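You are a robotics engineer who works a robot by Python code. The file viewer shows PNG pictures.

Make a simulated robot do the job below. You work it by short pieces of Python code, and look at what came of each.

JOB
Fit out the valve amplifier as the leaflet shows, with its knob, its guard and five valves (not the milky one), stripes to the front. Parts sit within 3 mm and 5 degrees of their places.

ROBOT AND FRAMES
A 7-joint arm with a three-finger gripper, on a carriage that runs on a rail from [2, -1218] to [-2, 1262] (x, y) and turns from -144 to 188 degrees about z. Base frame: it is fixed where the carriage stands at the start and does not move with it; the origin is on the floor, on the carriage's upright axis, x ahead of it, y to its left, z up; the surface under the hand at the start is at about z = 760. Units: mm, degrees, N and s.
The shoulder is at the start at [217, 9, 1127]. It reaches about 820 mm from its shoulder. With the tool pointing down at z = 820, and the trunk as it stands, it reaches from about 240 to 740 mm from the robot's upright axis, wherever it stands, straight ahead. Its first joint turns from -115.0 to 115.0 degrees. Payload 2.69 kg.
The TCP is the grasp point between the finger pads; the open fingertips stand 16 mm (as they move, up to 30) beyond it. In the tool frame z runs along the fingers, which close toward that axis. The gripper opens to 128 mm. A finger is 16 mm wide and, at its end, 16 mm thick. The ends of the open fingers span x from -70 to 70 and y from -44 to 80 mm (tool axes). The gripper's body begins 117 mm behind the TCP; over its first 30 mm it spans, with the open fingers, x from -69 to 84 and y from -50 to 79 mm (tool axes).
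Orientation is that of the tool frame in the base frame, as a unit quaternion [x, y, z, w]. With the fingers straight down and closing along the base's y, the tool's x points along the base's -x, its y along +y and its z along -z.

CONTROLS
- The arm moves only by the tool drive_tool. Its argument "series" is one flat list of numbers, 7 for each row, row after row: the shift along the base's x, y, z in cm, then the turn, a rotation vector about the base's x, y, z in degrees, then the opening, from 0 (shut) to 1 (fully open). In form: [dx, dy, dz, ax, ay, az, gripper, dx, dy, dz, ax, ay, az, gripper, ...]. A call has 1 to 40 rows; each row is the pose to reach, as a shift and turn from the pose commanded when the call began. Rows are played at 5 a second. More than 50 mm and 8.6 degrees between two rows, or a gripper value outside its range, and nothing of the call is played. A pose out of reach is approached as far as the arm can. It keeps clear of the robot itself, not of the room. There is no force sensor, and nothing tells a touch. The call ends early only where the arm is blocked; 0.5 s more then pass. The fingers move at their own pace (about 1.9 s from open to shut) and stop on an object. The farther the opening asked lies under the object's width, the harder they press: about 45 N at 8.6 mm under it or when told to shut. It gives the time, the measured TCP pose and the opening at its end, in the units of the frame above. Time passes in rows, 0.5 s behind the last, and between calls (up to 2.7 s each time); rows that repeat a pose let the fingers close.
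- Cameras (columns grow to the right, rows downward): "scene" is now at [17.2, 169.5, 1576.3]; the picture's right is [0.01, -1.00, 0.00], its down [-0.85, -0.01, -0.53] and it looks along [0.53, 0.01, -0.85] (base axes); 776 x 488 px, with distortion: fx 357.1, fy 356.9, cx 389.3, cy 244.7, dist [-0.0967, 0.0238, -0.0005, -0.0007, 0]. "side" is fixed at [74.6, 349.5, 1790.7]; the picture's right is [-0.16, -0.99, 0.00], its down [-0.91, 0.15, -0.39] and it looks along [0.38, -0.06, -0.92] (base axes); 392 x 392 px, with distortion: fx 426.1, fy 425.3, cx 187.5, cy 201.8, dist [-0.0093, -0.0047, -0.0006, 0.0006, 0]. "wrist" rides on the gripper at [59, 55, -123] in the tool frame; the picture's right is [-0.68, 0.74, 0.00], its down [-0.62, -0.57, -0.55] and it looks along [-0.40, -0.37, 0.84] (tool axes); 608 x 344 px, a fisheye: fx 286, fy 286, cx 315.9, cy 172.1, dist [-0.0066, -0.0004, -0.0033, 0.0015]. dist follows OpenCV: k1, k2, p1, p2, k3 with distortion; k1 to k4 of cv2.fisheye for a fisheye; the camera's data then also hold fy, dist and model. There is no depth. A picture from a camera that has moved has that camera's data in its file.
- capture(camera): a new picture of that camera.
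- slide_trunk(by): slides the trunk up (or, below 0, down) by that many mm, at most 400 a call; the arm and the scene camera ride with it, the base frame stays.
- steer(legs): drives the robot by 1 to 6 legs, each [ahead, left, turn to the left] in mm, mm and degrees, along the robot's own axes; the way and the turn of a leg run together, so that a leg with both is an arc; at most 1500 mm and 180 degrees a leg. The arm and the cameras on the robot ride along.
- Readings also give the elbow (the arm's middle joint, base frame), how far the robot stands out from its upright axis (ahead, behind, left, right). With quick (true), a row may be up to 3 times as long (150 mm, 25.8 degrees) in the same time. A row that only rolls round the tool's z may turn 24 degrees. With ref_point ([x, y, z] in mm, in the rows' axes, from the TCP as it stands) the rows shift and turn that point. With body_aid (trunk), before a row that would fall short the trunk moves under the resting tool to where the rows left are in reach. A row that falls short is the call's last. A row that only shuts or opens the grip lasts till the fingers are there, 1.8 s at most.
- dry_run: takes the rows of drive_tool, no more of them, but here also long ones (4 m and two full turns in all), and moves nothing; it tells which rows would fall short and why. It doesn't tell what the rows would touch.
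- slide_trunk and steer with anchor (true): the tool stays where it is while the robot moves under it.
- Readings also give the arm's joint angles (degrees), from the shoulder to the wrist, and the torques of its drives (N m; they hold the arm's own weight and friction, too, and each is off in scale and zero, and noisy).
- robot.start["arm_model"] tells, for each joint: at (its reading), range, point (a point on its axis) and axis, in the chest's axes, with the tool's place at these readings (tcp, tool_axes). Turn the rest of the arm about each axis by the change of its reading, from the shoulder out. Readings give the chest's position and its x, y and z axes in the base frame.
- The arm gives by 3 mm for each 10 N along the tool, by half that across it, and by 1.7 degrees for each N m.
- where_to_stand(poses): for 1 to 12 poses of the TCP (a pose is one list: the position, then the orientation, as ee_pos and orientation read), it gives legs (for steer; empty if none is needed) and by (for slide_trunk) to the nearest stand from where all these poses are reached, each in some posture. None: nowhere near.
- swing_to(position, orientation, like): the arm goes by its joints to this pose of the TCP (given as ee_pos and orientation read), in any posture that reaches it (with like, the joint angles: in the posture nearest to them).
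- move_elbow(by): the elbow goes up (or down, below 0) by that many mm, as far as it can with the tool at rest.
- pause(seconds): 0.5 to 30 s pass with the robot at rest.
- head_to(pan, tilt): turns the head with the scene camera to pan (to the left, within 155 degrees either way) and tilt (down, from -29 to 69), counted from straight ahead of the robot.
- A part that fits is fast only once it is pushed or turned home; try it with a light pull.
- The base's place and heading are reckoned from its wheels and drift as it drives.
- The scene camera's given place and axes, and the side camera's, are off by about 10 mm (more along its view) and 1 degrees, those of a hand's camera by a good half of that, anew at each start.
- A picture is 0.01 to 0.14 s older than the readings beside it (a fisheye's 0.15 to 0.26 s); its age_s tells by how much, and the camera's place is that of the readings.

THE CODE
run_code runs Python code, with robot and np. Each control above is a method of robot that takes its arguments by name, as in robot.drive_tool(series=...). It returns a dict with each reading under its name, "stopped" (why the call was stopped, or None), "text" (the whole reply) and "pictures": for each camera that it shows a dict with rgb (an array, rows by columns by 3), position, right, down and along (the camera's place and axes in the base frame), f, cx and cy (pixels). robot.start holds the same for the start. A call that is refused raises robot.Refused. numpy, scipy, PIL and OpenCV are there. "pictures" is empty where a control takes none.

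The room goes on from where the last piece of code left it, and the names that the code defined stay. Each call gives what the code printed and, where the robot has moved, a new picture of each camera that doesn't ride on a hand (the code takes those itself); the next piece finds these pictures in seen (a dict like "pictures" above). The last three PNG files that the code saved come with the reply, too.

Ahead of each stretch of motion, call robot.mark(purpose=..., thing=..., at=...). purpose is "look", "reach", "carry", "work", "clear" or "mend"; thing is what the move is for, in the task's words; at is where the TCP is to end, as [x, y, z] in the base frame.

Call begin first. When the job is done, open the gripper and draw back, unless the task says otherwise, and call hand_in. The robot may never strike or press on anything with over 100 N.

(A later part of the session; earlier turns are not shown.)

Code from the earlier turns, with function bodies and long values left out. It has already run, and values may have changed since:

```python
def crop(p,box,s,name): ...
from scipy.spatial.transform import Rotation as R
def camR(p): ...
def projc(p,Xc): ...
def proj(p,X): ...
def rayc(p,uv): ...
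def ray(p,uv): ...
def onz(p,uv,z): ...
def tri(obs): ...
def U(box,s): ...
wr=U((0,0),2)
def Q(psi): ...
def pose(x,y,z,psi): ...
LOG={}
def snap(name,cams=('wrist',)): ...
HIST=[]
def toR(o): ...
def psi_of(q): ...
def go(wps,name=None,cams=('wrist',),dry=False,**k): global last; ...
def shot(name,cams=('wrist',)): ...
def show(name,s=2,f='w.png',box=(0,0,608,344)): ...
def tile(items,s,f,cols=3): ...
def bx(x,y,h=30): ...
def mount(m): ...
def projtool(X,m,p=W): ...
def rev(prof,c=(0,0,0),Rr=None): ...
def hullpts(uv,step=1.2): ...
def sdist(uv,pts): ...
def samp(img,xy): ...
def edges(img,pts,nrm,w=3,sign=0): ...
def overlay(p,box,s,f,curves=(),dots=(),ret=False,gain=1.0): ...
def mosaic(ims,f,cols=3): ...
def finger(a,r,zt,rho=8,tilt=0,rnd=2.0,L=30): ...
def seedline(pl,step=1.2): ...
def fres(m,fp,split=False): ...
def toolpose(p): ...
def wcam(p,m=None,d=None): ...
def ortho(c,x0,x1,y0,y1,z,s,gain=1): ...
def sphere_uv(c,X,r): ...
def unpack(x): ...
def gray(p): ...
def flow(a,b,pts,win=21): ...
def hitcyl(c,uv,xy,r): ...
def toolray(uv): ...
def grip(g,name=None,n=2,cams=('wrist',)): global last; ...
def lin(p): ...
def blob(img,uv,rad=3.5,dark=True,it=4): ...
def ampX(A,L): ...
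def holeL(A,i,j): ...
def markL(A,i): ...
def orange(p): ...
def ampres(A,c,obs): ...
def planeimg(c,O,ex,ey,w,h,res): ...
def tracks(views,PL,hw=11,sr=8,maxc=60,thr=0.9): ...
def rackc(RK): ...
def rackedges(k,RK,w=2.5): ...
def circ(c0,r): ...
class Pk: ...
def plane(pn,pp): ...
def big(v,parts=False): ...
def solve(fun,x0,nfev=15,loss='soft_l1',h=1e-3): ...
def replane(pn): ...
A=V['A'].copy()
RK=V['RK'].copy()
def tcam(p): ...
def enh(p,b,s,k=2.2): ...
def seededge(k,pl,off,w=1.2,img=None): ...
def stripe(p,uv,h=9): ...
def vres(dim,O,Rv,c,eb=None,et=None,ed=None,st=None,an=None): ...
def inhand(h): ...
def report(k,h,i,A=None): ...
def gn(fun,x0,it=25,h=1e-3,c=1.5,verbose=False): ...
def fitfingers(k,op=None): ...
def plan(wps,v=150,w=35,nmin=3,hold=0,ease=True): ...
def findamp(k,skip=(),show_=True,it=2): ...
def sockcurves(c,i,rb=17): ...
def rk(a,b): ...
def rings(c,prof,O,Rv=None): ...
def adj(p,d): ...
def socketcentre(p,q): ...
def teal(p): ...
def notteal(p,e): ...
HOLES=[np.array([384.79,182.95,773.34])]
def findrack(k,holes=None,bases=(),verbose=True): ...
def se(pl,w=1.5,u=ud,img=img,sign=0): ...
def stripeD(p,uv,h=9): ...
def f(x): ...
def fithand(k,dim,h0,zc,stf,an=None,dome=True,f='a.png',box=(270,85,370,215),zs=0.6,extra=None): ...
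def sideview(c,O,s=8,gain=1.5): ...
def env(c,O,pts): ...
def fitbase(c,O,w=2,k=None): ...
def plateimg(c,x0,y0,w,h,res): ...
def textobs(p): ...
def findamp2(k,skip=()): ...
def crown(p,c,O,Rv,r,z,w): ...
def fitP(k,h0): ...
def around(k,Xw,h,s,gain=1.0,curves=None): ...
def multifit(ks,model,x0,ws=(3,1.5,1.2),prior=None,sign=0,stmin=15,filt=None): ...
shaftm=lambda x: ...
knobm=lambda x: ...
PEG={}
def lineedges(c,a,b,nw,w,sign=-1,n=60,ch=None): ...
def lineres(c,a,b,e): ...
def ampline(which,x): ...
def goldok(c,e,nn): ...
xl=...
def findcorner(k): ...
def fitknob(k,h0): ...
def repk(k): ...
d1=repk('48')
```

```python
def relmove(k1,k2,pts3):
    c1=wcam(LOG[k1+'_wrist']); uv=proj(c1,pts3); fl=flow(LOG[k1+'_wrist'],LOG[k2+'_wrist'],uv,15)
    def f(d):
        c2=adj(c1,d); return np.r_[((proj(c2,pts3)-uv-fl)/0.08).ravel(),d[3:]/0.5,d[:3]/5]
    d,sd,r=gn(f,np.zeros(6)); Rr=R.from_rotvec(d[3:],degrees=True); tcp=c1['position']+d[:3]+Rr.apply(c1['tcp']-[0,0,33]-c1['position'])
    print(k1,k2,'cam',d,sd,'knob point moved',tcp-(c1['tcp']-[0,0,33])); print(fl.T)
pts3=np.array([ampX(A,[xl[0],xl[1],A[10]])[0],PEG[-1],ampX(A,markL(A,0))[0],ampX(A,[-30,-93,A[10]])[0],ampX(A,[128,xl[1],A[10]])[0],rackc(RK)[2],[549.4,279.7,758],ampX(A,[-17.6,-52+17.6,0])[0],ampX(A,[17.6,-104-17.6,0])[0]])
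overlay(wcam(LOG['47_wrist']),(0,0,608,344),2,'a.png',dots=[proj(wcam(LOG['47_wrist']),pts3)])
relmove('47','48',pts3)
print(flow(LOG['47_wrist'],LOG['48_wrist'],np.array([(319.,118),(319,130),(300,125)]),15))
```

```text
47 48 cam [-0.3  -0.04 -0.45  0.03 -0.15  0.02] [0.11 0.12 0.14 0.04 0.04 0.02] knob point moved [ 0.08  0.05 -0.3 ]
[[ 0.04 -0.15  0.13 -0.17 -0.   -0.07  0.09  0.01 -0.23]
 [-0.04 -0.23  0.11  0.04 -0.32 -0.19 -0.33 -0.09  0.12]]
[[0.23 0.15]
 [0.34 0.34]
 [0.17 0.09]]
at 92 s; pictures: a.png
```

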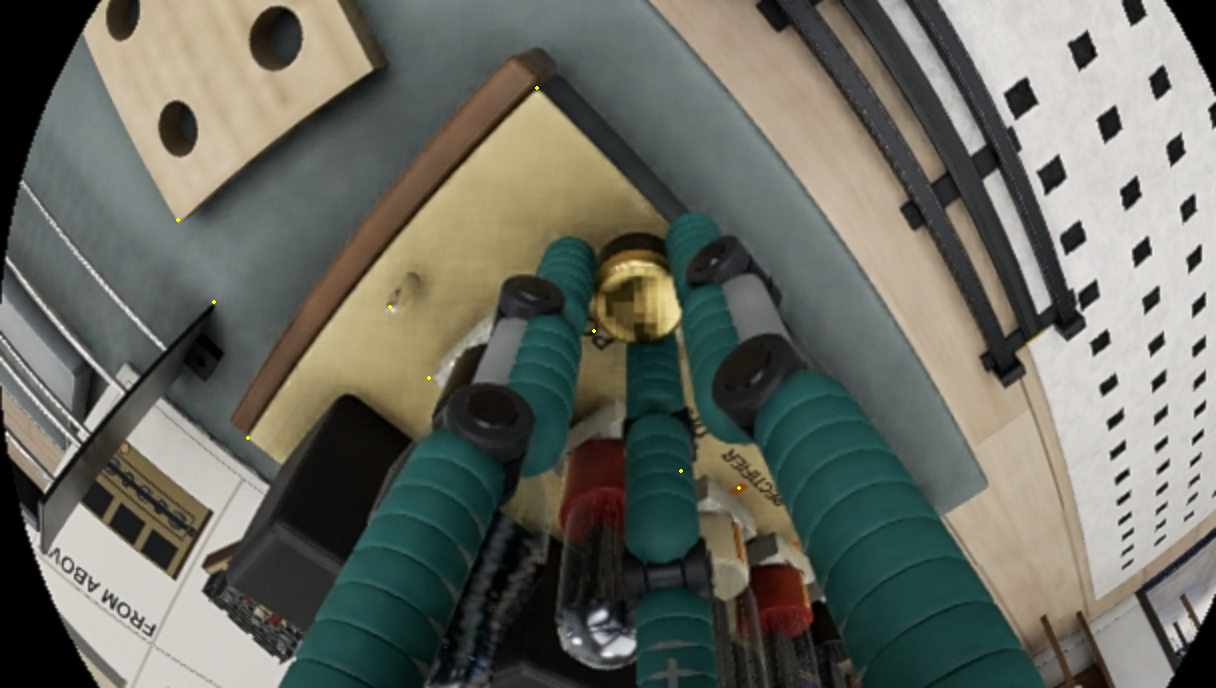

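```python
go([((361.4,397.0,849.8),90,18.5)],name='49',v=30)
c=findcorner('49'); repk('49'); relmove('47','49',pts3)
print(flow(LOG['47_wrist'],LOG['49_wrist'],np.array([(319.,118),(319,130),(300,125)]),15))
mosaic([overlay(LOG['0_wrist'],(335,0,520,110),4.3,None,ret=True,gain=1.8),overlay(LOG['1_wrist'],(330,30,420,120),5.2,None,ret=True,gain=1.8),overlay(LOG['1_wrist'],(190,130,290,230),4.7,None,ret=True,gain=1.8),overlay(LOG['3_wrist'],(460,60,600,180),4,None,ret=True,gain=1.8)],'a.png',2)
mosaic([overlay(LOG['45_wrist'],(0,60,150,280),4,None,ret=True,gain=1.8),overlay(LOG['36_wrist'],(0,70,150,290),4,None,ret=True,gain=1.8)],'b.png',2)
mosaic([overlay(LOG['43_wrist'],(270,255,350,344),8,None,ret=True,gain=2.2),overlay(LOG['6_wrist'],(230,195,310,320),6,None,ret=True,gain=2.2)],'c.png',2)
```

```text
49 rows 5 t 93.5 cmd [361.4 397.  849.8] ee [361.0, 397.3, 850.9] d [-0.4  0.3  1.1] ypr [89.84 -0.08  0.08] open 25.9
   joints [-79.2, 87.1, 37.4, 133.4, -1.4, 10.5, -101.7] tq [-0.32, -0.06, -12.18, -2.31, 0.13, 0.01, -0.37] chest [-1.1, 279.4, 1149.4]
49 d [ 1.19 -0.19 -2.53 -0.07  1.01 -0.04] sd [0.16 0.11 0.51 0.11 0.3  0.07] peg [-0.13 -2.16] [23, 60] 2 1 tcp [361.99 397.84 848.35] tcp-cmd [ 0.59  0.84 -1.45]
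knob bottom - shaft foot [-0.11  0.24  1.45] axis [ 1.04  0.15 57.29]
47 49 cam [ 0.2   0.23 -1.24 -0.03  0.07 -0.06] [0.11 0.12 0.15 0.04 0.04 0.02] knob point moved [ 0.06  0.1  -1.33]
[[-0.51 -1.08  0.45 -0.05 -0.7  -0.94 -0.67  0.1  -1.2 ]
 [ 0.28  0.95  1.13  0.98  1.2   0.85  0.77 -0.18  1.65]]
[[-0.2   0.95]
 [-0.29  1.16]
 [ 0.54  0.4 ]]
at 93 s; pictures: scene, side, a.png, b.png, c.png
```

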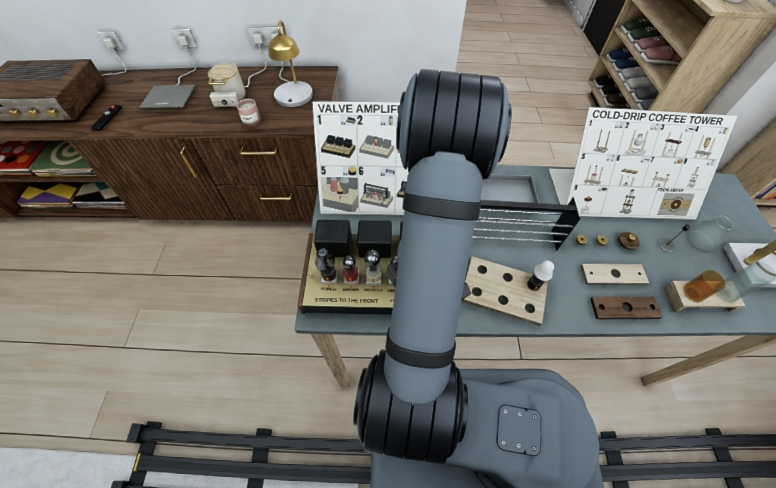

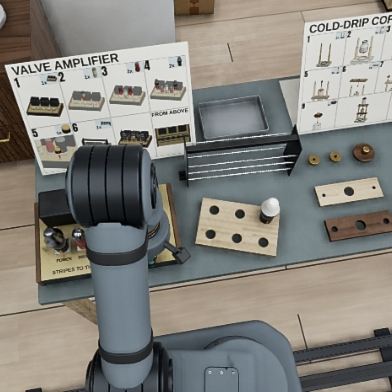

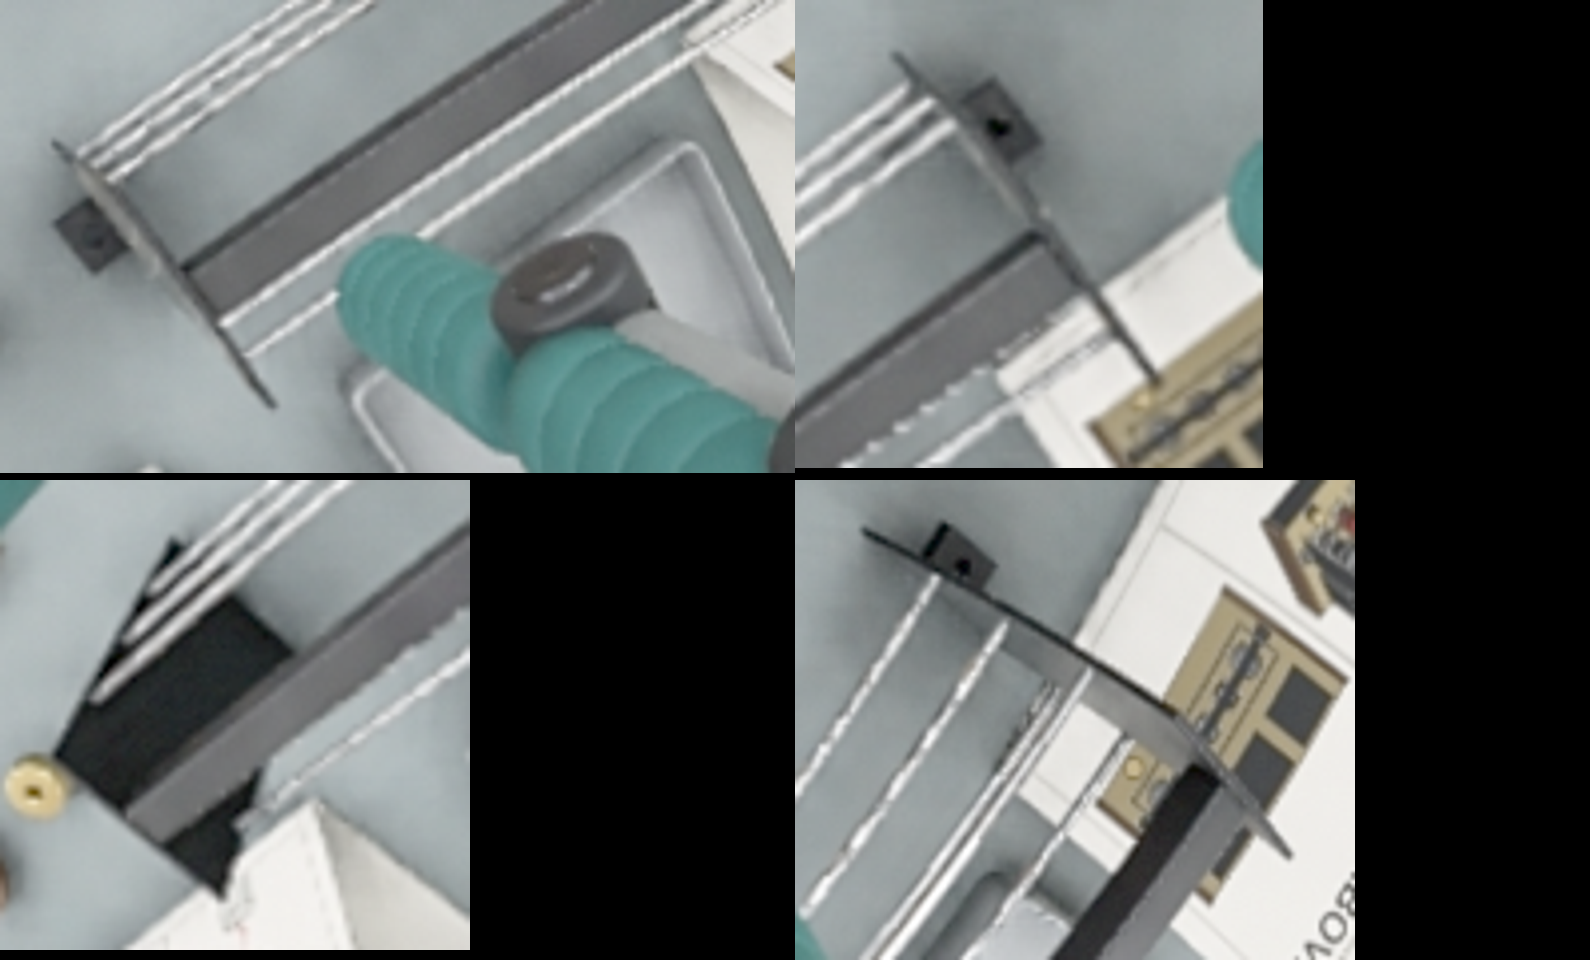

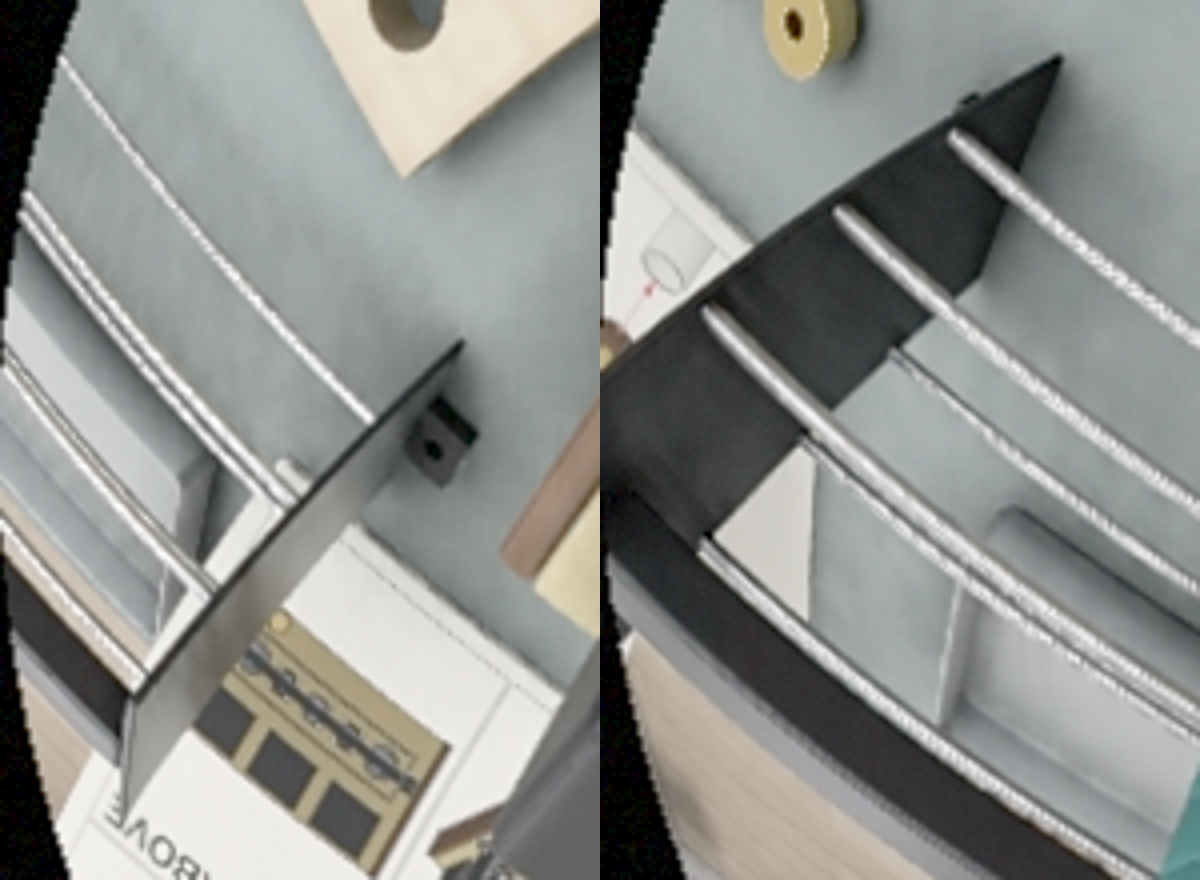

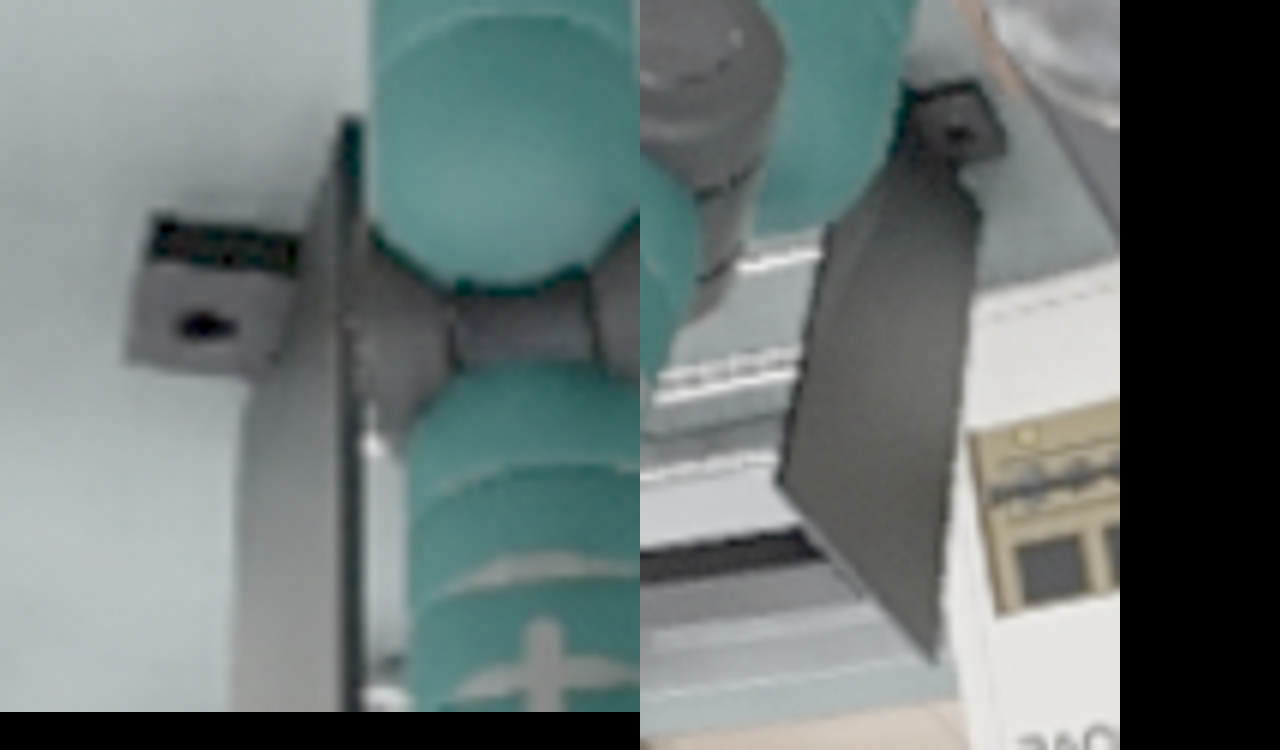

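```python
shot('49b')
print(LOG['49b_wrist']['position'],LOG['49_wrist']['position'],LOG['48_wrist']['position'],LOG['47_wrist']['position'],LOG['46_wrist']['position'],LOG['49b_wrist']['age_s'])
kp=np.array([(319.,118),(319,130),(300,125)])
for a,b_ in (('47','49b'),('48','49b'),('49','49b')):
    relmove(a,b_,pts3); print('knob flow',flow(LOG[a+'_wrist'],LOG[b_+'_wrist'],kp,15).T)
tile([(LOG[k+'_wrist'],(280,100,360,180)) for k in ('46','47','48','49','49b')],6,'a.png',3)
for h in HIST[-5:]: print(h[0],h[1],h[4]['ee_pos'],h[4]['joint angles'],h[4]['joint torques'],h[4]['chest position'])
```

```text
[305.5 339.1 975.6] [305.5 339.1 975.6] [304.4 338.9 971.6] [304.8 339.4 972.5] [306.7 338.  977.5] 0.219
47 49b cam [-0.05  0.1  -1.47  0.01 -0.03 -0.06] [0.11 0.12 0.14 0.04 0.04 0.02] knob point moved [ 0.09  0.09 -1.43]
[[-0.53 -1.28  0.39 -0.01 -0.58 -0.9  -0.51  0.24 -1.16]
 [ 0.35  1.07  1.1   0.98  1.13  0.68  0.56 -0.18  1.58]]
knob flow [[-0.29 -0.46  0.6 ]
 [ 0.93  1.17  0.35]]
48 49b cam [ 0.    0.03 -1.17  0.03  0.04 -0.08] [0.1  0.1  0.13 0.03 0.04 0.02] knob point moved [-0.03  0.04 -1.18]
[[-0.57 -1.08  0.2   0.17 -0.57 -0.82 -0.59  0.23 -0.82]
 [ 0.38  1.2   0.96  0.94  1.45  0.86  0.88 -0.07  1.3 ]]
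knob flow [[-0.4  -1.01  0.45]
 [ 0.76  0.82  0.21]]
49 49b cam [-0.34 -0.17 -0.29  0.06 -0.13  0.  ] [0.1  0.1  0.12 0.03 0.04 0.02] knob point moved [ 0.01 -0.01 -0.12]
[[-0.03 -0.18 -0.07  0.03  0.11  0.05  0.15  0.13  0.08]
 [ 0.07  0.12 -0.05 -0.03 -0.06 -0.2  -0.21  0.02 -0.07]]
knob flow [[ 0.01 -0.15  0.05]
 [-0.07  0.05 -0.08]]
45 [361.6 397.  867. ] [362.2, 396.6, 868.3] [-74.9, 82.6, 32.0, 136.6, -2.2, 13.2, -102.0] [-0.15, 0.0, -11.08, -2.55, -0.01, 0.02, -0.31] [-0.5, 280.7, 1145.1]
46 [361.5  397.15 853.5 ] [362.0, 397.6, 854.2] [-79.4, 87.3, 36.9, 133.2, -1.6, 11.4, -101.8] [-1.2, 0.24, -11.95, -2.07, 0.12, -0.01, -0.24] [0.3, 279.6, 1148.6]
47 [361.4 397.  839.5] [361.3, 397.1, 850.1] [-79.6, 87.5, 38.2, 133.0, -0.6, 9.9, -102.1] [-0.4, 0.36, -4.59, -0.77, -0.06, -0.27, -0.21] [-1.9, 279.7, 1150.1]
48 [361.4 397.  836.5] [360.5, 398.6, 847.5] [-79.9, 87.8, 38.3, 133.2, 0.2, 9.2, -102.8] [0.44, 0.09, -2.28, -0.11, -0.11, 0.16, -0.2] [-2.0, 279.7, 1149.9]
49 [361.4 397.  849.8] [361.0, 397.3, 850.9] [-79.2, 87.1, 37.4, 133.4, -1.4, 10.5, -101.7] [-0.32, -0.06, -12.18, -2.31, 0.13, 0.01, -0.37] [-1.1, 279.4, 1149.4]
at 93 s; pictures: a.png
```

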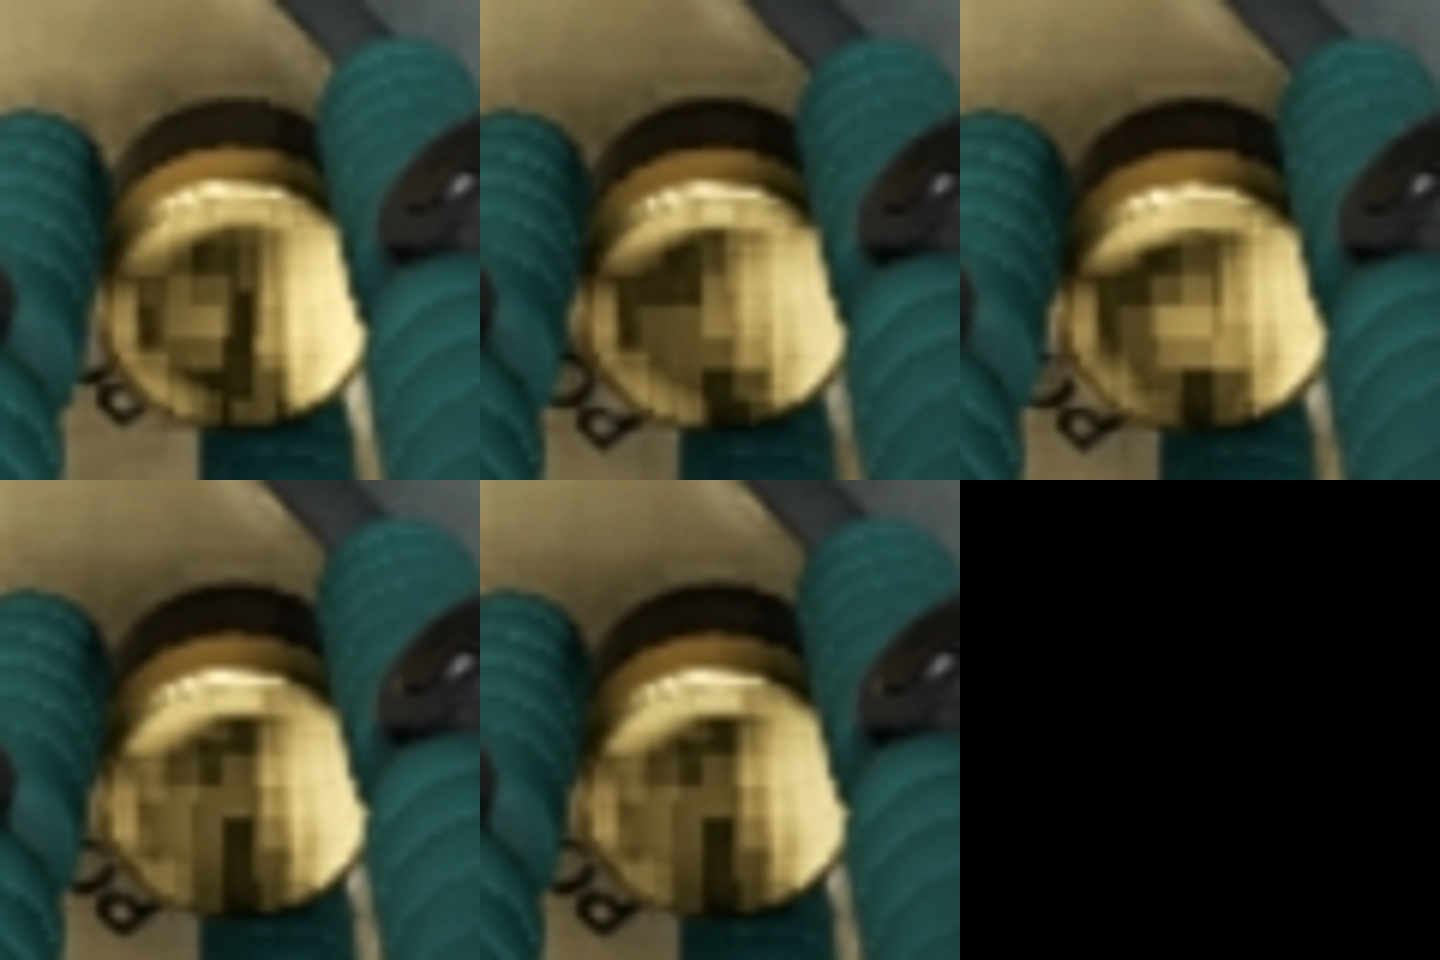

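```python
last=robot.pause(seconds=0.5); print(last['text'])
shot('49c')
for a,b_ in (('47','49c'),('49','49c')):
    relmove(a,b_,pts3); print('knob flow',flow(LOG[a+'_wrist'],LOG[b_+'_wrist'],kp,15).T)
tile([(LOG[k+'_wrist'],(280,100,360,180)) for k in ('47','49','49c')],6,'a.png',3)
```

```text
t: 94.0
ee_pos: [361.3, 397.3, 850.6]
orientation: [-0.706, 0.708, 0.0, 0.001]
opening: 25.9
joint angles: [-79.2, 87.1, 37.5, 133.4, -1.3, 10.5, -101.7]
joint torques: [-1.19, 0.11, -12.05, -2.19, 0.03, 0.05, -0.32]
elbow: [288.5, 406.5, 1357.5]
trunk travel left (down, up): [-764.0, 226.0]
robot x, y, heading: [-2.9, 281.3, -0.2]
stands out: [411.0, 219.0, 1192.0, 1708.0]
chest position: [-0.8, 279.4, 1149.4]
chest axes: [[1.0, 0.0, 0.0], [0.0, 1.0, 0.0], [0.0, 0.0, 1.0]]
head pan, tilt: [0.5, 57.8]
47 49c cam [ 0.92  0.17  2.15 -0.01  0.3  -0.06] [0.16 0.15 0.21 0.05 0.06 0.02] knob point moved [0.17 0.09 1.88]
[[ 0.53  1.41 -0.1  -0.48  0.32  0.63  0.6   0.72  0.91]
 [-0.76 -2.62 -1.66 -1.25 -0.68 -0.2  -0.25 -0.36 -2.7 ]]
knob flow [[-0.17 -0.21  0.29]
 [ 1.    1.1   0.67]]
49 49c cam [ 1.29  0.43  4.06 -0.13  0.43  0.03] [0.11 0.12 0.14 0.04 0.04 0.02] knob point moved [0.1  0.11 3.59]
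[[ 1.03  2.44 -0.66 -0.31  0.99  1.58  1.28  0.48  2.2 ]
 [-1.03 -3.09 -2.8  -1.91 -1.87 -1.02 -1.05 -0.25 -4.66]]
knob flow [[ 0.05  0.11 -0.21]
 [ 0.12 -0.08  0.33]]
at 94 s; pictures: scene, side, a.png
```

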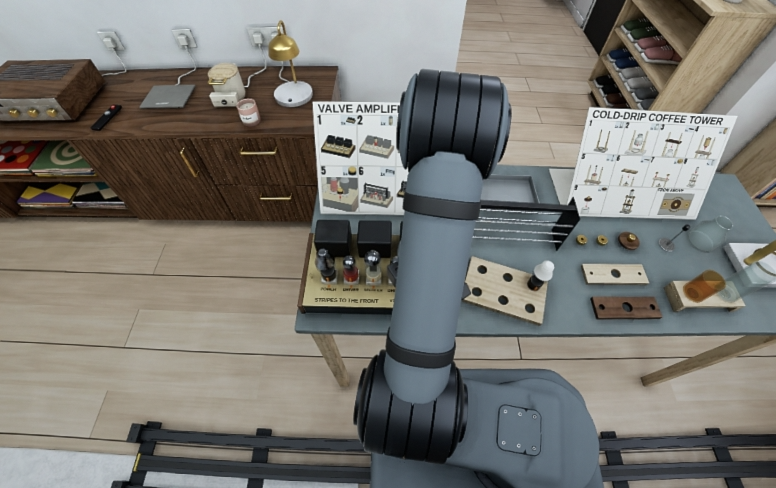

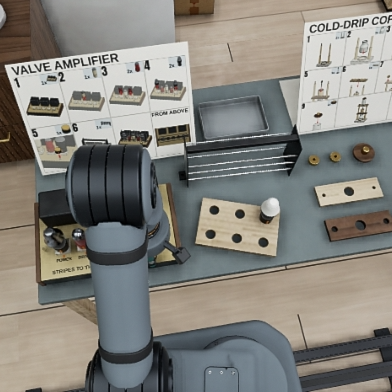

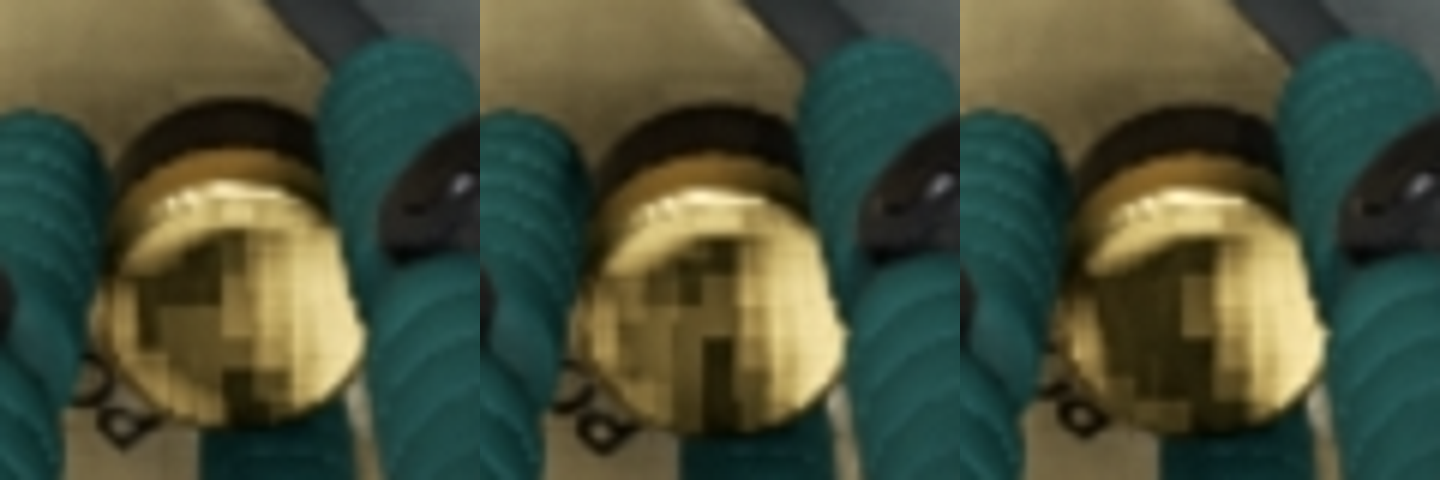

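```python
robot.mark(purpose='mend',thing='knob',at=[361.4,397,847])
go([((361.4,397.0,863),90,14)],name='50',v=35,hold=1)
c=findcorner('50'); hK=fitknob('50',[0,0,-32.4,0,0]); repk('50')
```

```text
50 rows 5 t 95.0 cmd [361.4 397.  863. ] ee [360.8, 398.1, 864.0] d [-0.6  1.1  1. ] ypr [89.84 -0.08  0.08] open 25.9
   joints [-78.8, 86.5, 34.6, 134.1, -2.2, 13.0, -101.8] tq [-1.03, -0.21, -11.63, -2.51, 0.13, 0.04, -0.39] chest [-0.8, 279.5, 1149.4]
50 d [ 0.96 -0.36 -0.1  -0.04  0.55 -0.04] sd [0.2  0.13 0.43 0.11 0.25 0.07] peg [ 0.08 -1.38] [29, 60] 2 1 tcp [360.83 398.3  863.11] tcp-cmd [-0.57  1.3   0.11]
knob in hand [ -0.11  -0.05 -32.13   0.09   0.36] [0.17 0.16 0.35 0.7  0.75] 48
knob bottom - shaft foot [-1.01  0.7  17.77] axis [ 0.79  0.12 57.29]
at 95 s; pictures: scene, side, a.png
```

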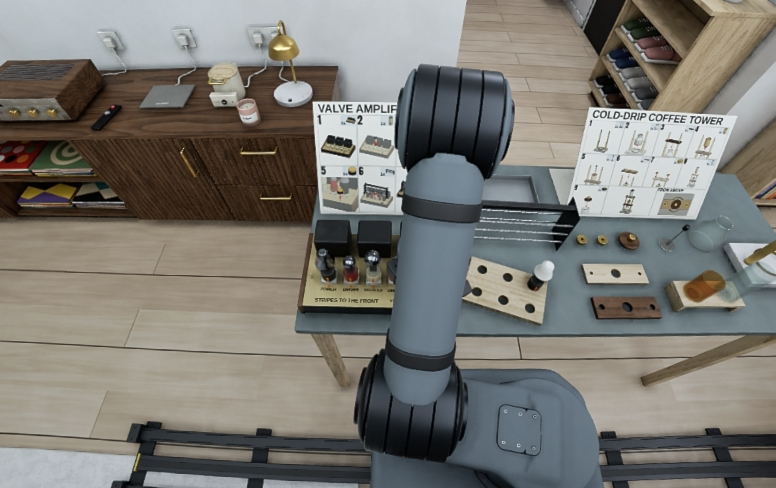

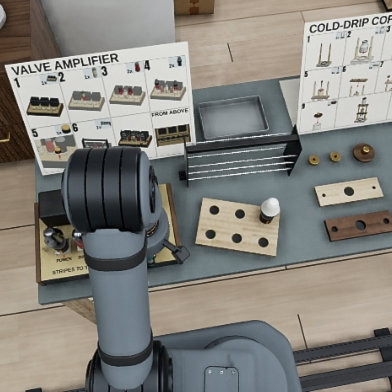

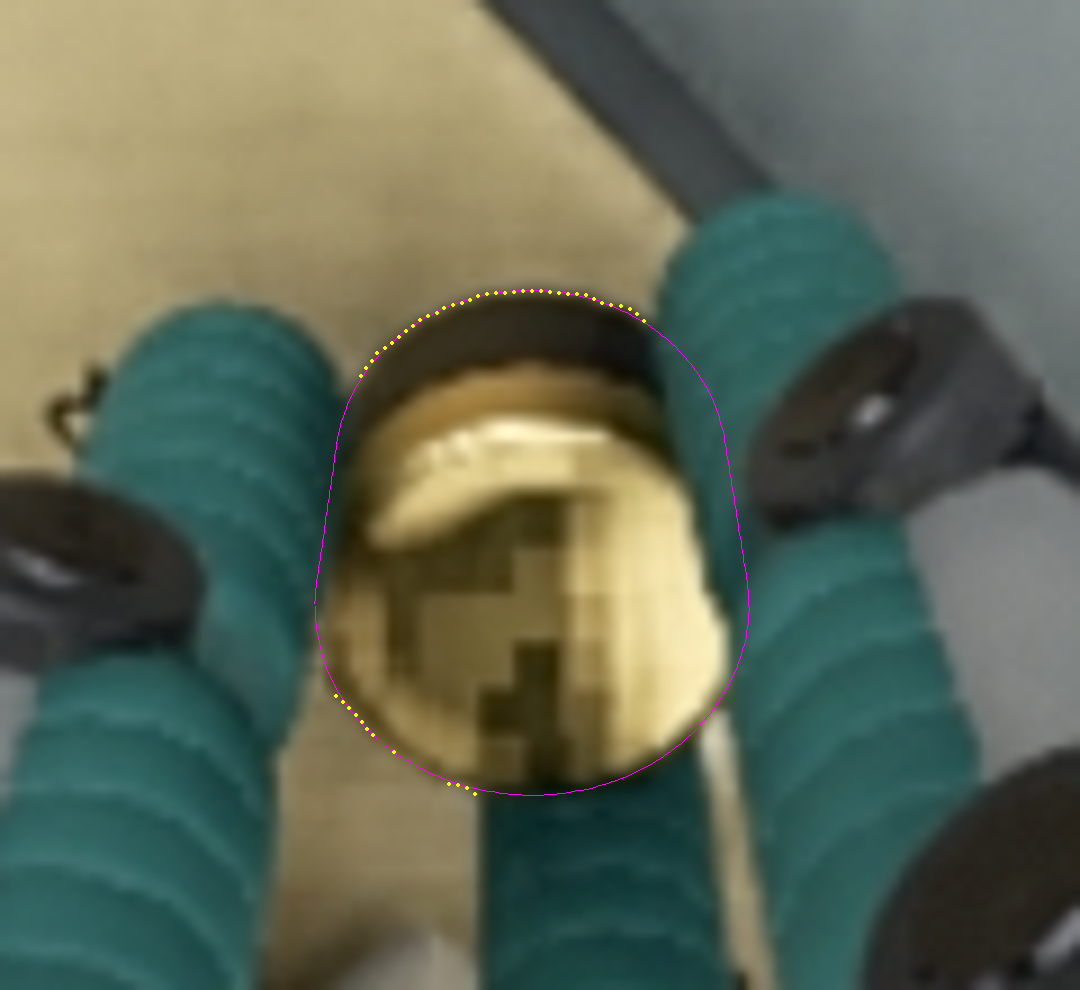

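```python
pts4=np.array([ampX(A,[xl[0],xl[1],A[10]])[0],PEG[-1],ampX(A,markL(A,0))[0],ampX(A,[128,xl[1],A[10]])[0],rackc(RK)[2],rackc(RK)[1],[549.4,279.7,758],ampX(A,[17.6,-104-17.6,0])[0],[468.5,224.3,773.3],[405.9,245.5,773.3]])
relmove('45','50',pts4)
_H=HOLES; HOLES=[_H[1]]; c=findcorner('50'); repk('50'); HOLES=_H
```

```text
45 50 cam [-1.75 -0.04 -4.7   0.27 -0.23 -0.07] [0.13 0.13 0.15 0.03 0.04 0.02] knob point moved [-1.06  0.62 -4.24]
[[-3.45 -3.66 -0.58 -2.58 -3.37 -3.82 -2.61 -3.01 -3.98 -4.39]
 [ 1.35  3.    3.04  2.88  1.77  1.12  1.87  3.12  1.56  1.73]]
50 d [ 0.6  -0.47 -0.57  0.03  0.    0.04] sd [0.17 0.16 0.46 0.14 0.15 0.07] peg [ 0.08 -1.39] [28, 60] 0 1 tcp [360.48 398.19 862.64] tcp-cmd [-0.92  1.19 -0.36]
knob bottom - shaft foot [-1.06  0.63 17.3 ] axis [ 0.24  0.05 57.3 ]
at 95 s; pictures: none, as the robot has not moved
```

```python
go([((361.95,396.7,861),90,14,12),((361.8,396.75,852),90,14)],name='51',v=22)
_H=HOLES; HOLES=[_H[1]]; c=findcorner('51'); repk('51'); HOLES=_H
```

```text
51 rows 5 t 96.2 cmd [361.8  396.75 852.  ] ee [361.0, 397.5, 853.2] d [-0.8   0.75  1.2 ] ypr [89.84 -0.08  0.08] open 25.9
   joints [-78.9, 86.7, 36.9, 133.6, -1.4, 10.9, -101.7] tq [-0.85, -0.21, -11.99, -2.5, 0.1, -0.01, -0.35] chest [-0.9, 279.4, 1149.4]
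51 d [ 0.3  -0.58 -0.14  0.04  0.    0.1 ] sd [0.15 0.13 0.42 0.14 0.15 0.07] peg [-0.09 -1.33] [25, 60] 0 1 tcp [361.96 397.8  852.92] tcp-cmd [0.16 1.05 0.92]
knob bottom - shaft foot [0.46 0.26 7.57] axis [ 0.16  0.01 57.3 ]
at 96 s; pictures: scene, side
```

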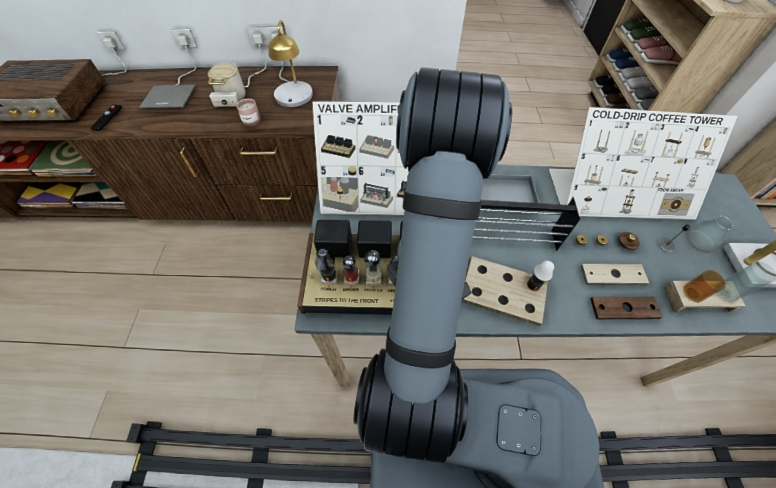

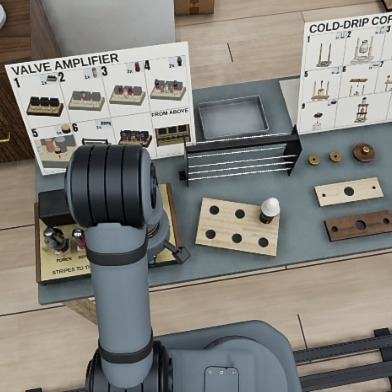

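```python
robot.mark(purpose='work',thing='knob',at=[361.5,397,847])
go([((361.6,396.8,837.5),90,14)],name='52',v=22,hold=1)
_H=HOLES; HOLES=[_H[1]]; c=findcorner('52'); repk('52'); HOLES=_H
relmove('49','52',pts3); print('knob flow',flow(LOG['49_wrist'],LOG['52_wrist'],kp,15).T)
tile([(LOG[k+'_wrist'],(280,100,360,180)) for k in ('47','49','52')],6,'a.png',3)
```

```text
52 rows 7 t 97.6 cmd [361.6 396.8 837.5] ee [362.8, 398.0, 848.4] d [ 1.2  1.2 10.9] ypr [89.92 -0.41  0.24] open 25.9
   joints [-79.0, 86.8, 38.3, 133.3, -0.4, 9.4, -102.0] tq [-0.1, 0.32, -4.85, -0.89, 0.0, -0.22, -0.36] chest [-2.0, 278.1, 1150.1]
52 d [-0.27 -0.25 -0.41  0.02  0.01  0.04] sd [0.16 0.12 0.46 0.14 0.15 0.07] peg [-0.59 -1.69] [23, 60] 0 1 tcp [361.54 397.64 846.93] tcp-cmd [-0.06  0.84  9.43]
knob bottom - shaft foot [0.14 0.14 1.59] axis [-0.02 -0.06 57.3 ]
49 52 cam [ 0.94  0.45  0.53 -0.13  0.35 -0.05] [0.13 0.12 0.16 0.04 0.05 0.02] knob point moved [0.04 0.04 0.11]
[[ 0.02  0.46  0.29 -0.04 -0.23 -0.33 -0.35 -0.3  -0.08]
 [-0.1  -0.43  0.26  0.17  0.12  0.89  0.75 -0.15  0.15]]
knob flow [[ 0.13  0.49 -0.1 ]
 [ 0.09 -0.18  0.15]]
at 98 s; pictures: scene, side, a.png
```

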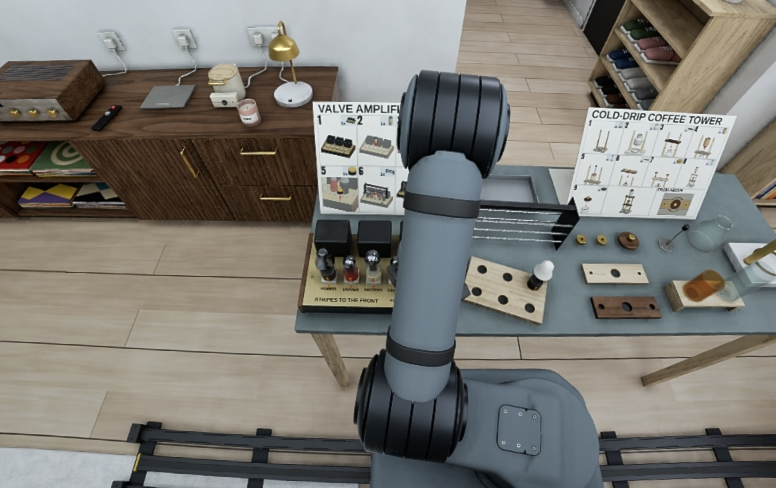

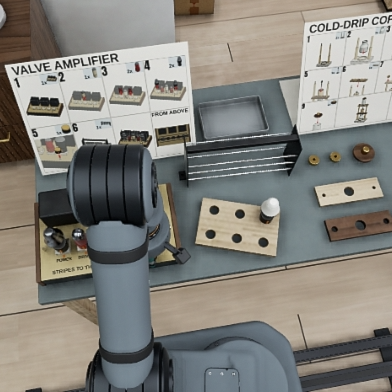

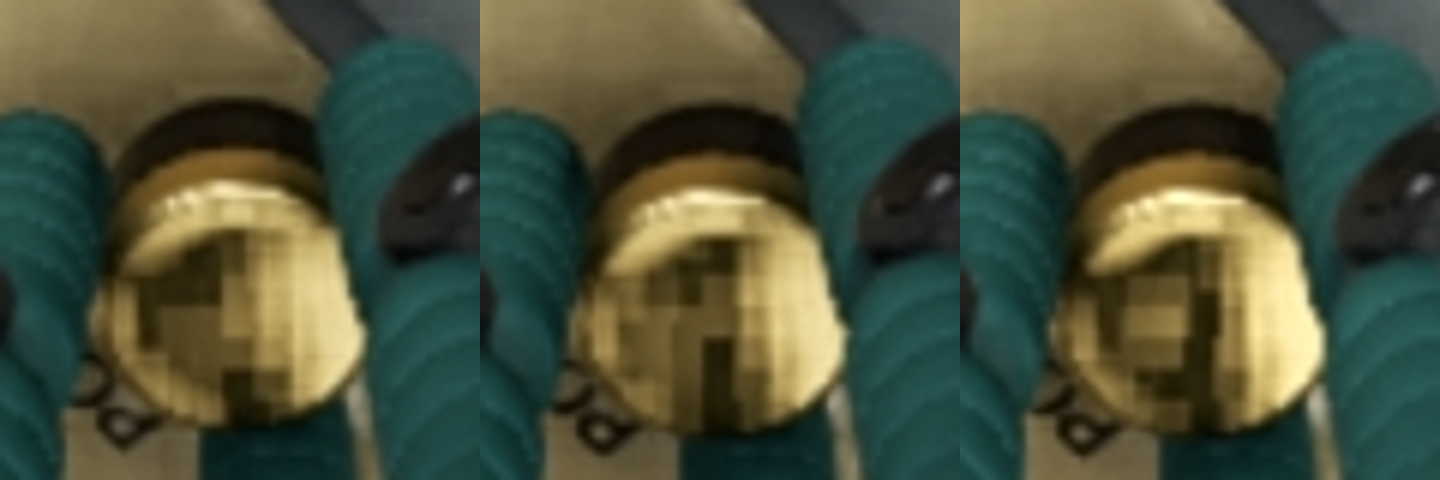

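```python
go([((361.6,396.8,847.8),90,14)],name='53',v=22,hold=1)
relmove('52','53',pts3); print('knob flow',flow(LOG['52_wrist'],LOG['53_wrist'],kp,15).T)
relmove('49c','53',pts3)
```

```text
53 rows 6 t 98.9 cmd [361.6 396.8 847.8] ee [362.9, 398.0, 848.4] d [1.3 1.2 0.6] ypr [90.   -0.16  0.16] open 25.9
   joints [-78.9, 86.8, 38.0, 133.7, -0.7, 9.4, -101.8] tq [-0.67, 0.06, -13.17, -2.46, 0.15, 0.0, -0.34] chest [-0.0, 279.9, 1149.5]
52 53 cam [-0.78 -0.72 -0.13  0.1  -0.32  0.17] [0.17 0.14 0.21 0.05 0.06 0.02] knob point moved [-0.1  -0.31  0.24]
[[-0.12 -8.47 -0.31  0.12  0.33  0.22  0.54  0.47  0.55]
 [ 0.38 -6.65 -0.22  0.   -0.04 -0.93 -1.05  0.09 -0.51]]
knob flow [[-0.4  -0.71  0.34]
 [-0.24  0.29 -0.41]]
49c 53 cam [-1.6  -0.81 -4.79  0.25 -0.59 -0.03] [0.13 0.14 0.2  0.04 0.05 0.02] knob point moved [ 0.01 -0.18 -4.04]
[[-1.14 -3.24  0.75  0.41 -0.94 -1.78 -1.16 -0.1  -1.58]
 [ 1.3   4.4   2.94  2.05  2.06  1.12  0.94 -0.14  4.15]]
at 99 s; pictures: scene, side
```

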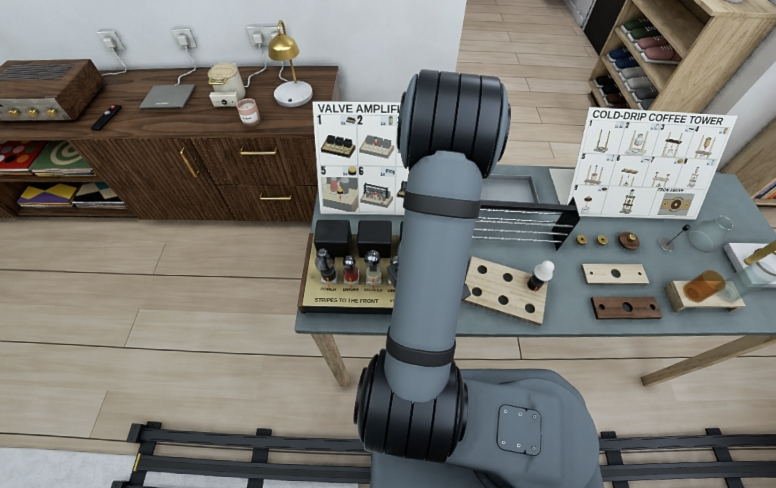

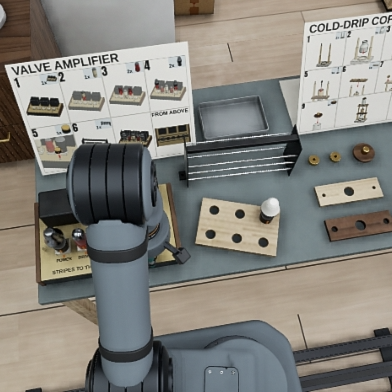

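```python
def uu(box,s,off=(0,0)): return lambda x,y:U(box,s)(x-off[0],y-off[1])
g0=uu((335,0),4.3); g1a=uu((330,30),5.2,(795,0)); g1b=uu((190,130),4.7,(0,480)); g3=uu((460,60),4,(795,480)); g45=uu((0,60),4); g36=uu((0,70),4,(600,0)); g43=uu((270,255),8); g6=uu((230,195),6,(640,0)); g4=uu((400,70),5)
GO={'hL':[('1',g1a(1000,124)),('3',g3(963,566)),('45',g45(433,449)),('6',g6(957,132)),('4',g4(778,158))],
'hR':[('0',g0(95,238)),('43',g43(204,324))],
'Lfb':[('3',g3(865,531)),('45',g45(463,341)),('1',g1a(897,55))],'Lft':[('3',g3(1178,716)),('45',g45(134,697)),('6',g6(779,484))],'Lbt':[('3',g3(1291,857)),('45',g45(125,812)),('6',g6(935,662)),('1',g1a(1161,385))],
'Rfb':[('1',g1b(177,538)),('0',g0(55,143)),('36',g36(1060,55)),('43',g43(350,118))],'Rft':[('1',g1b(55,758)),('2',wr(547,494))],'Rbt':[('1',g1b(224,898)),('0',g0(274,407)),('2',wr(623,540))],'Rbb':[('1',g1b(236,592)),('36',g36(980,275))],
'rod1':[('36',g36(950,133)),('1',g1b(152,588))],'rod2':[('36',g36(835,208)),('1',g1b(126,640))],'rod3':[('36',g36(705,310)),('1',g1b(95,700))],
'barRf':[('0',g0(196,283)),('1',g1b(126,815))],'barRb':[('0',g0(222,322)),('1',g1b(152,843))]}
GP={}
for n,o in GO.items():
    GP[n],e=tri([(wcam(LOG[k+'_wrist']),uv) for k,uv in o]); print(n,GP[n],np.abs(e).max())
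print(np.linalg.norm(GP['hL']-GP['hR']),(GP['hL']+GP['hR'])/2,np.degrees(np.arctan2(*(GP['hL']-GP['hR'])[[0,1]])))
```

```text
hL [584.09 289.4  766.8 ] 0.6
hR [574.66  -5.68 764.72] 0.9
Lfb [550.79 279.98 758.53] 0.4
Lft [550.49 280.34 900.46] 0.1
Lbt [620.96 277.89 900.63] 0.6
Rfb [539.87   5.99 757.43] 1.1
Rft [540.4    5.19 899.02] 0.2
Rbt [609.37   4.43 901.1 ] 0.5
Rbb [563.83  28.14 799.87] 3.3
rod1 [541.18   7.45 798.05] 1.1
rod2 [542.12   6.72 832.11] 1.4
rod3 [542.55   6.77 867.46] 0.9
barRf [568.67   8.37 902.66] 0.8
barRb [580.29   7.34 904.39] 0.9
295.2431798751717 [579.37 141.86 765.76] 1.8311767645022305
at 99 s; pictures: none, as the robot has not moved
```

```python
# guard dims: Li (inner face), t, wp, Hp, wb, zb(top), hb(bar height), xr, z1, z2, z3, Lh, hf
G0=np.array([135.5,2.5,35,142,7,142,12,32,40,75,110,147.15,8.])
def gpose(x): return np.array(x[:3]),R.from_rotvec(x[3:6],degrees=True).as_matrix()
def gedges(G,camL):
    # edges seen from camL (camera in the guard's frame): list of (name,a,b,outward,kind)
    Li,t,wp,Hp,wb,zb,hb,xr,z1,z2,z3,Lh,hf=G; E=[]
    def boxsil(name,lo,hi,keep=None):
        lo=np.array(lo,float);hi=np.array(hi,float); vis={}
        for ax in range(3): vis[(ax,0)]=camL[ax]<lo[ax]; vis[(ax,1)]=camL[ax]>hi[ax]
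        for ax in range(3):
            o1,o2=[a for a in range(3) if a!=ax]
            for s1 in (0,1):
                for s2 in (0,1):
                    v1,v2=vis[(o1,s1)],vis[(o2,s2)]
                    if v1!=v2 and (keep is None or ax in keep):
                        a=lo.copy(); a[o1]=(lo,hi)[s1][o1]; a[o2]=(lo,hi)[s2][o2]; b=a.copy(); b[ax]=hi[ax]; n=np.zeros(3); n[o1]=2*s1-1; n[o2]=2*s2-1
                        E.append((f'{name}{ax}{s1}{s2}',a,b,n,'dark'))
    boxsil('L',[-wp,Li,0],[wp,Li+t,Hp],(0,2)); boxsil('R',[-wp,-Li-t,0],[wp,-Li,Hp],(0,2)); boxsil('bar',[-wb,-Li+8,zb-hb],[wb,Li-8,zb],(1,))
    for sx in (-1,1):
        for j,z in enumerate((z1,z2,z3)): E.append((f'rod{sx}{j}',np.array([sx*xr,-Li+6,z]),np.array([sx*xr,Li-6,z]),np.array([1.,0,1.]),'rod'))
    return E
def gmeasure(c,G,O,Rg,w,rods=False,only=None,cmin=25):
    camL=Rg.T@(c['position']-O); img=c['rgb'].astype(float); g=img.mean(2); out=[]
    for name,a,b,n,kind in gedges(G,camL):
        if kind=='rod' and not rods: continue
        if only and not only(name): continue
        aw,bw=O+Rg@a,O+Rg@b; L=np.linalg.norm(proj(c,aw)-proj(c,bw)); N=int(max(6,min(L/2.5,60)))
        Xs=aw+(bw-aw)*np.linspace(.04,.96,N)[:,None]; uv=proj(c,Xs); tt=np.gradient(uv,axis=0); tt/=np.linalg.norm(tt,axis=1)[:,None]; nn=np.c_[tt[:,1],-tt[:,0]]
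        nn*=np.sign(((proj(c,Xs+0.5*Rg@n)-uv)*nn).sum(1))[:,None]
        ok=(uv[:,1]>3)&(uv[:,1]<340)&(uv[:,0]>3)&(uv[:,0]<604)&(np.hypot(uv[:,0]-c['cx'],uv[:,1]-c['cy'])<305)
        if ok.sum()<3: continue
        uv,nn=uv[ok],nn[ok]
        e,st=edges(g,uv,nn,w,sign=1); I=samp(g,e-1.3*nn)[:,0]; O_=samp(g,e+1.8*nn)[:,0]
        ok=(st>cmin*0.6)&(I<85)&(O_-I>cmin)&notteal(c,e)&notteal(c,e-2*nn)&(np.abs(((e-uv)*nn).sum(1))<w)
        if ok.sum()>2: out.append((name,e[ok]))
    return out
def gres(c,G,O,Rg,meas,camL):
    Ed={n:(a,b) for n,a,b,_,_ in gedges(G,camL)}
    return np.concatenate([lineres(c,O+Rg@Ed[n][0],O+Rg@Ed[n][1],e) for n,e in meas]) if meas else np.zeros(0)
def gwire(c,G,O,Rg,rods=True):
    return [proj(c,O+np.linspace(a,b,25)@Rg.T) for n,a,b,_,kd in gedges(G,Rg.T@(c['position']-O)) if rods or kd!='rod']
gv=['0','1','2','3','5','6','7','14','21','22','23','29','36','37','42','43','44','45','50']
for k in ('14','21'): findamp2(k,skip={'14':(0,),'21':(0,-1)}[k])
G=G0.copy(); gx=np.array([580.2,142,758.3,0,0,-2.1]); DG={k:np.zeros(6) for k in gv}
for it,w in enumerate((2.5,1.5)):
    O,Rg=gpose(gx); cs={k:wcam(LOG[k+'_wrist']) for k in gv}; ME={k:gmeasure(cs[k],G,O,Rg,w) for k in gv}; CL={k:Rg.T@(cs[k]['position']-O) for k in gv}
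    def f(x):
        G_=G0.copy(); G_[:7]=x[:7]; G_[11:]=x[7:9]; O,Rg=gpose(np.r_[x[9:12],0,0,x[12]])
        r=[gres(cs[k],G_,O,Rg,ME[k],CL[k])/0.9 for k in gv]
        for n,sg in (('hL',1),('hR',-1)): r+=[(proj(cs[k if k!='4' else '5'],O+Rg@[0,sg*G_[11],G_[12]])[0]-uv)/0.4 for k,uv in GO[n] if k!='4']
        return np.concatenate(r)
    x,sd,r=gn(f,np.r_[G[:7],G[11:],gx[:3],gx[5]]); G[:7]=x[:7]; G[11:]=x[7:9]; gx=np.r_[x[9:12],0,0,x[12]]; print(x,sd,len(r),np.median(abs(r)))
O,Rg=gpose(gx)
mosaic([overlay(cs[k],b,s_,None,gwire(cs[k],G,O,Rg),[e for n,e in ME[k]],ret=True,gain=1.4) for k,b,s_ in (('1',(180,20,430,240),3),('3',(350,60,600,330),2.6),('42',(0,110,250,270),3),('36',(0,60,350,344),2.2))],'a.png',2)
```

```text
14 n 21 holes 16 d [ 0.58  0.03 -3.02  0.17 -0.02 -0.01] rms 0.55
   text n 22 d [ 0.42  0.12 -3.06  0.14 -0.09 -0.02] sd [0.3  0.2  0.09 0.07 0.12 0.02] med 0.21
21 n 17 holes 12 d [ 0.14  0.8  -0.64  0.11 -0.    0.01] rms 0.42
   text n 22 d [ 0.01  0.83 -0.65  0.09 -0.08  0.01] sd [0.25 0.17 0.14 0.07 0.11 0.02] med 0.19
[135.89   2.51  35.35 142.96   7.46 142.79  12.27 147.92   7.06 580.06 141.58 757.99  -2.33] [0.05 0.08 0.08 0.24 0.1  0.23 0.18 0.27 0.4  0.06 0.04 0.18 0.02] 2422 0.27632761298528075
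[135.88   2.53  35.26 142.89   7.22 143.37  12.94 147.95   7.12 579.95 141.58 758.01  -2.32] [0.05 0.08 0.08 0.24 0.1  0.22 0.18 0.26 0.4  0.06 0.04 0.18 0.02] 2357 0.2700645498893639
at 99 s; pictures: a.png
```

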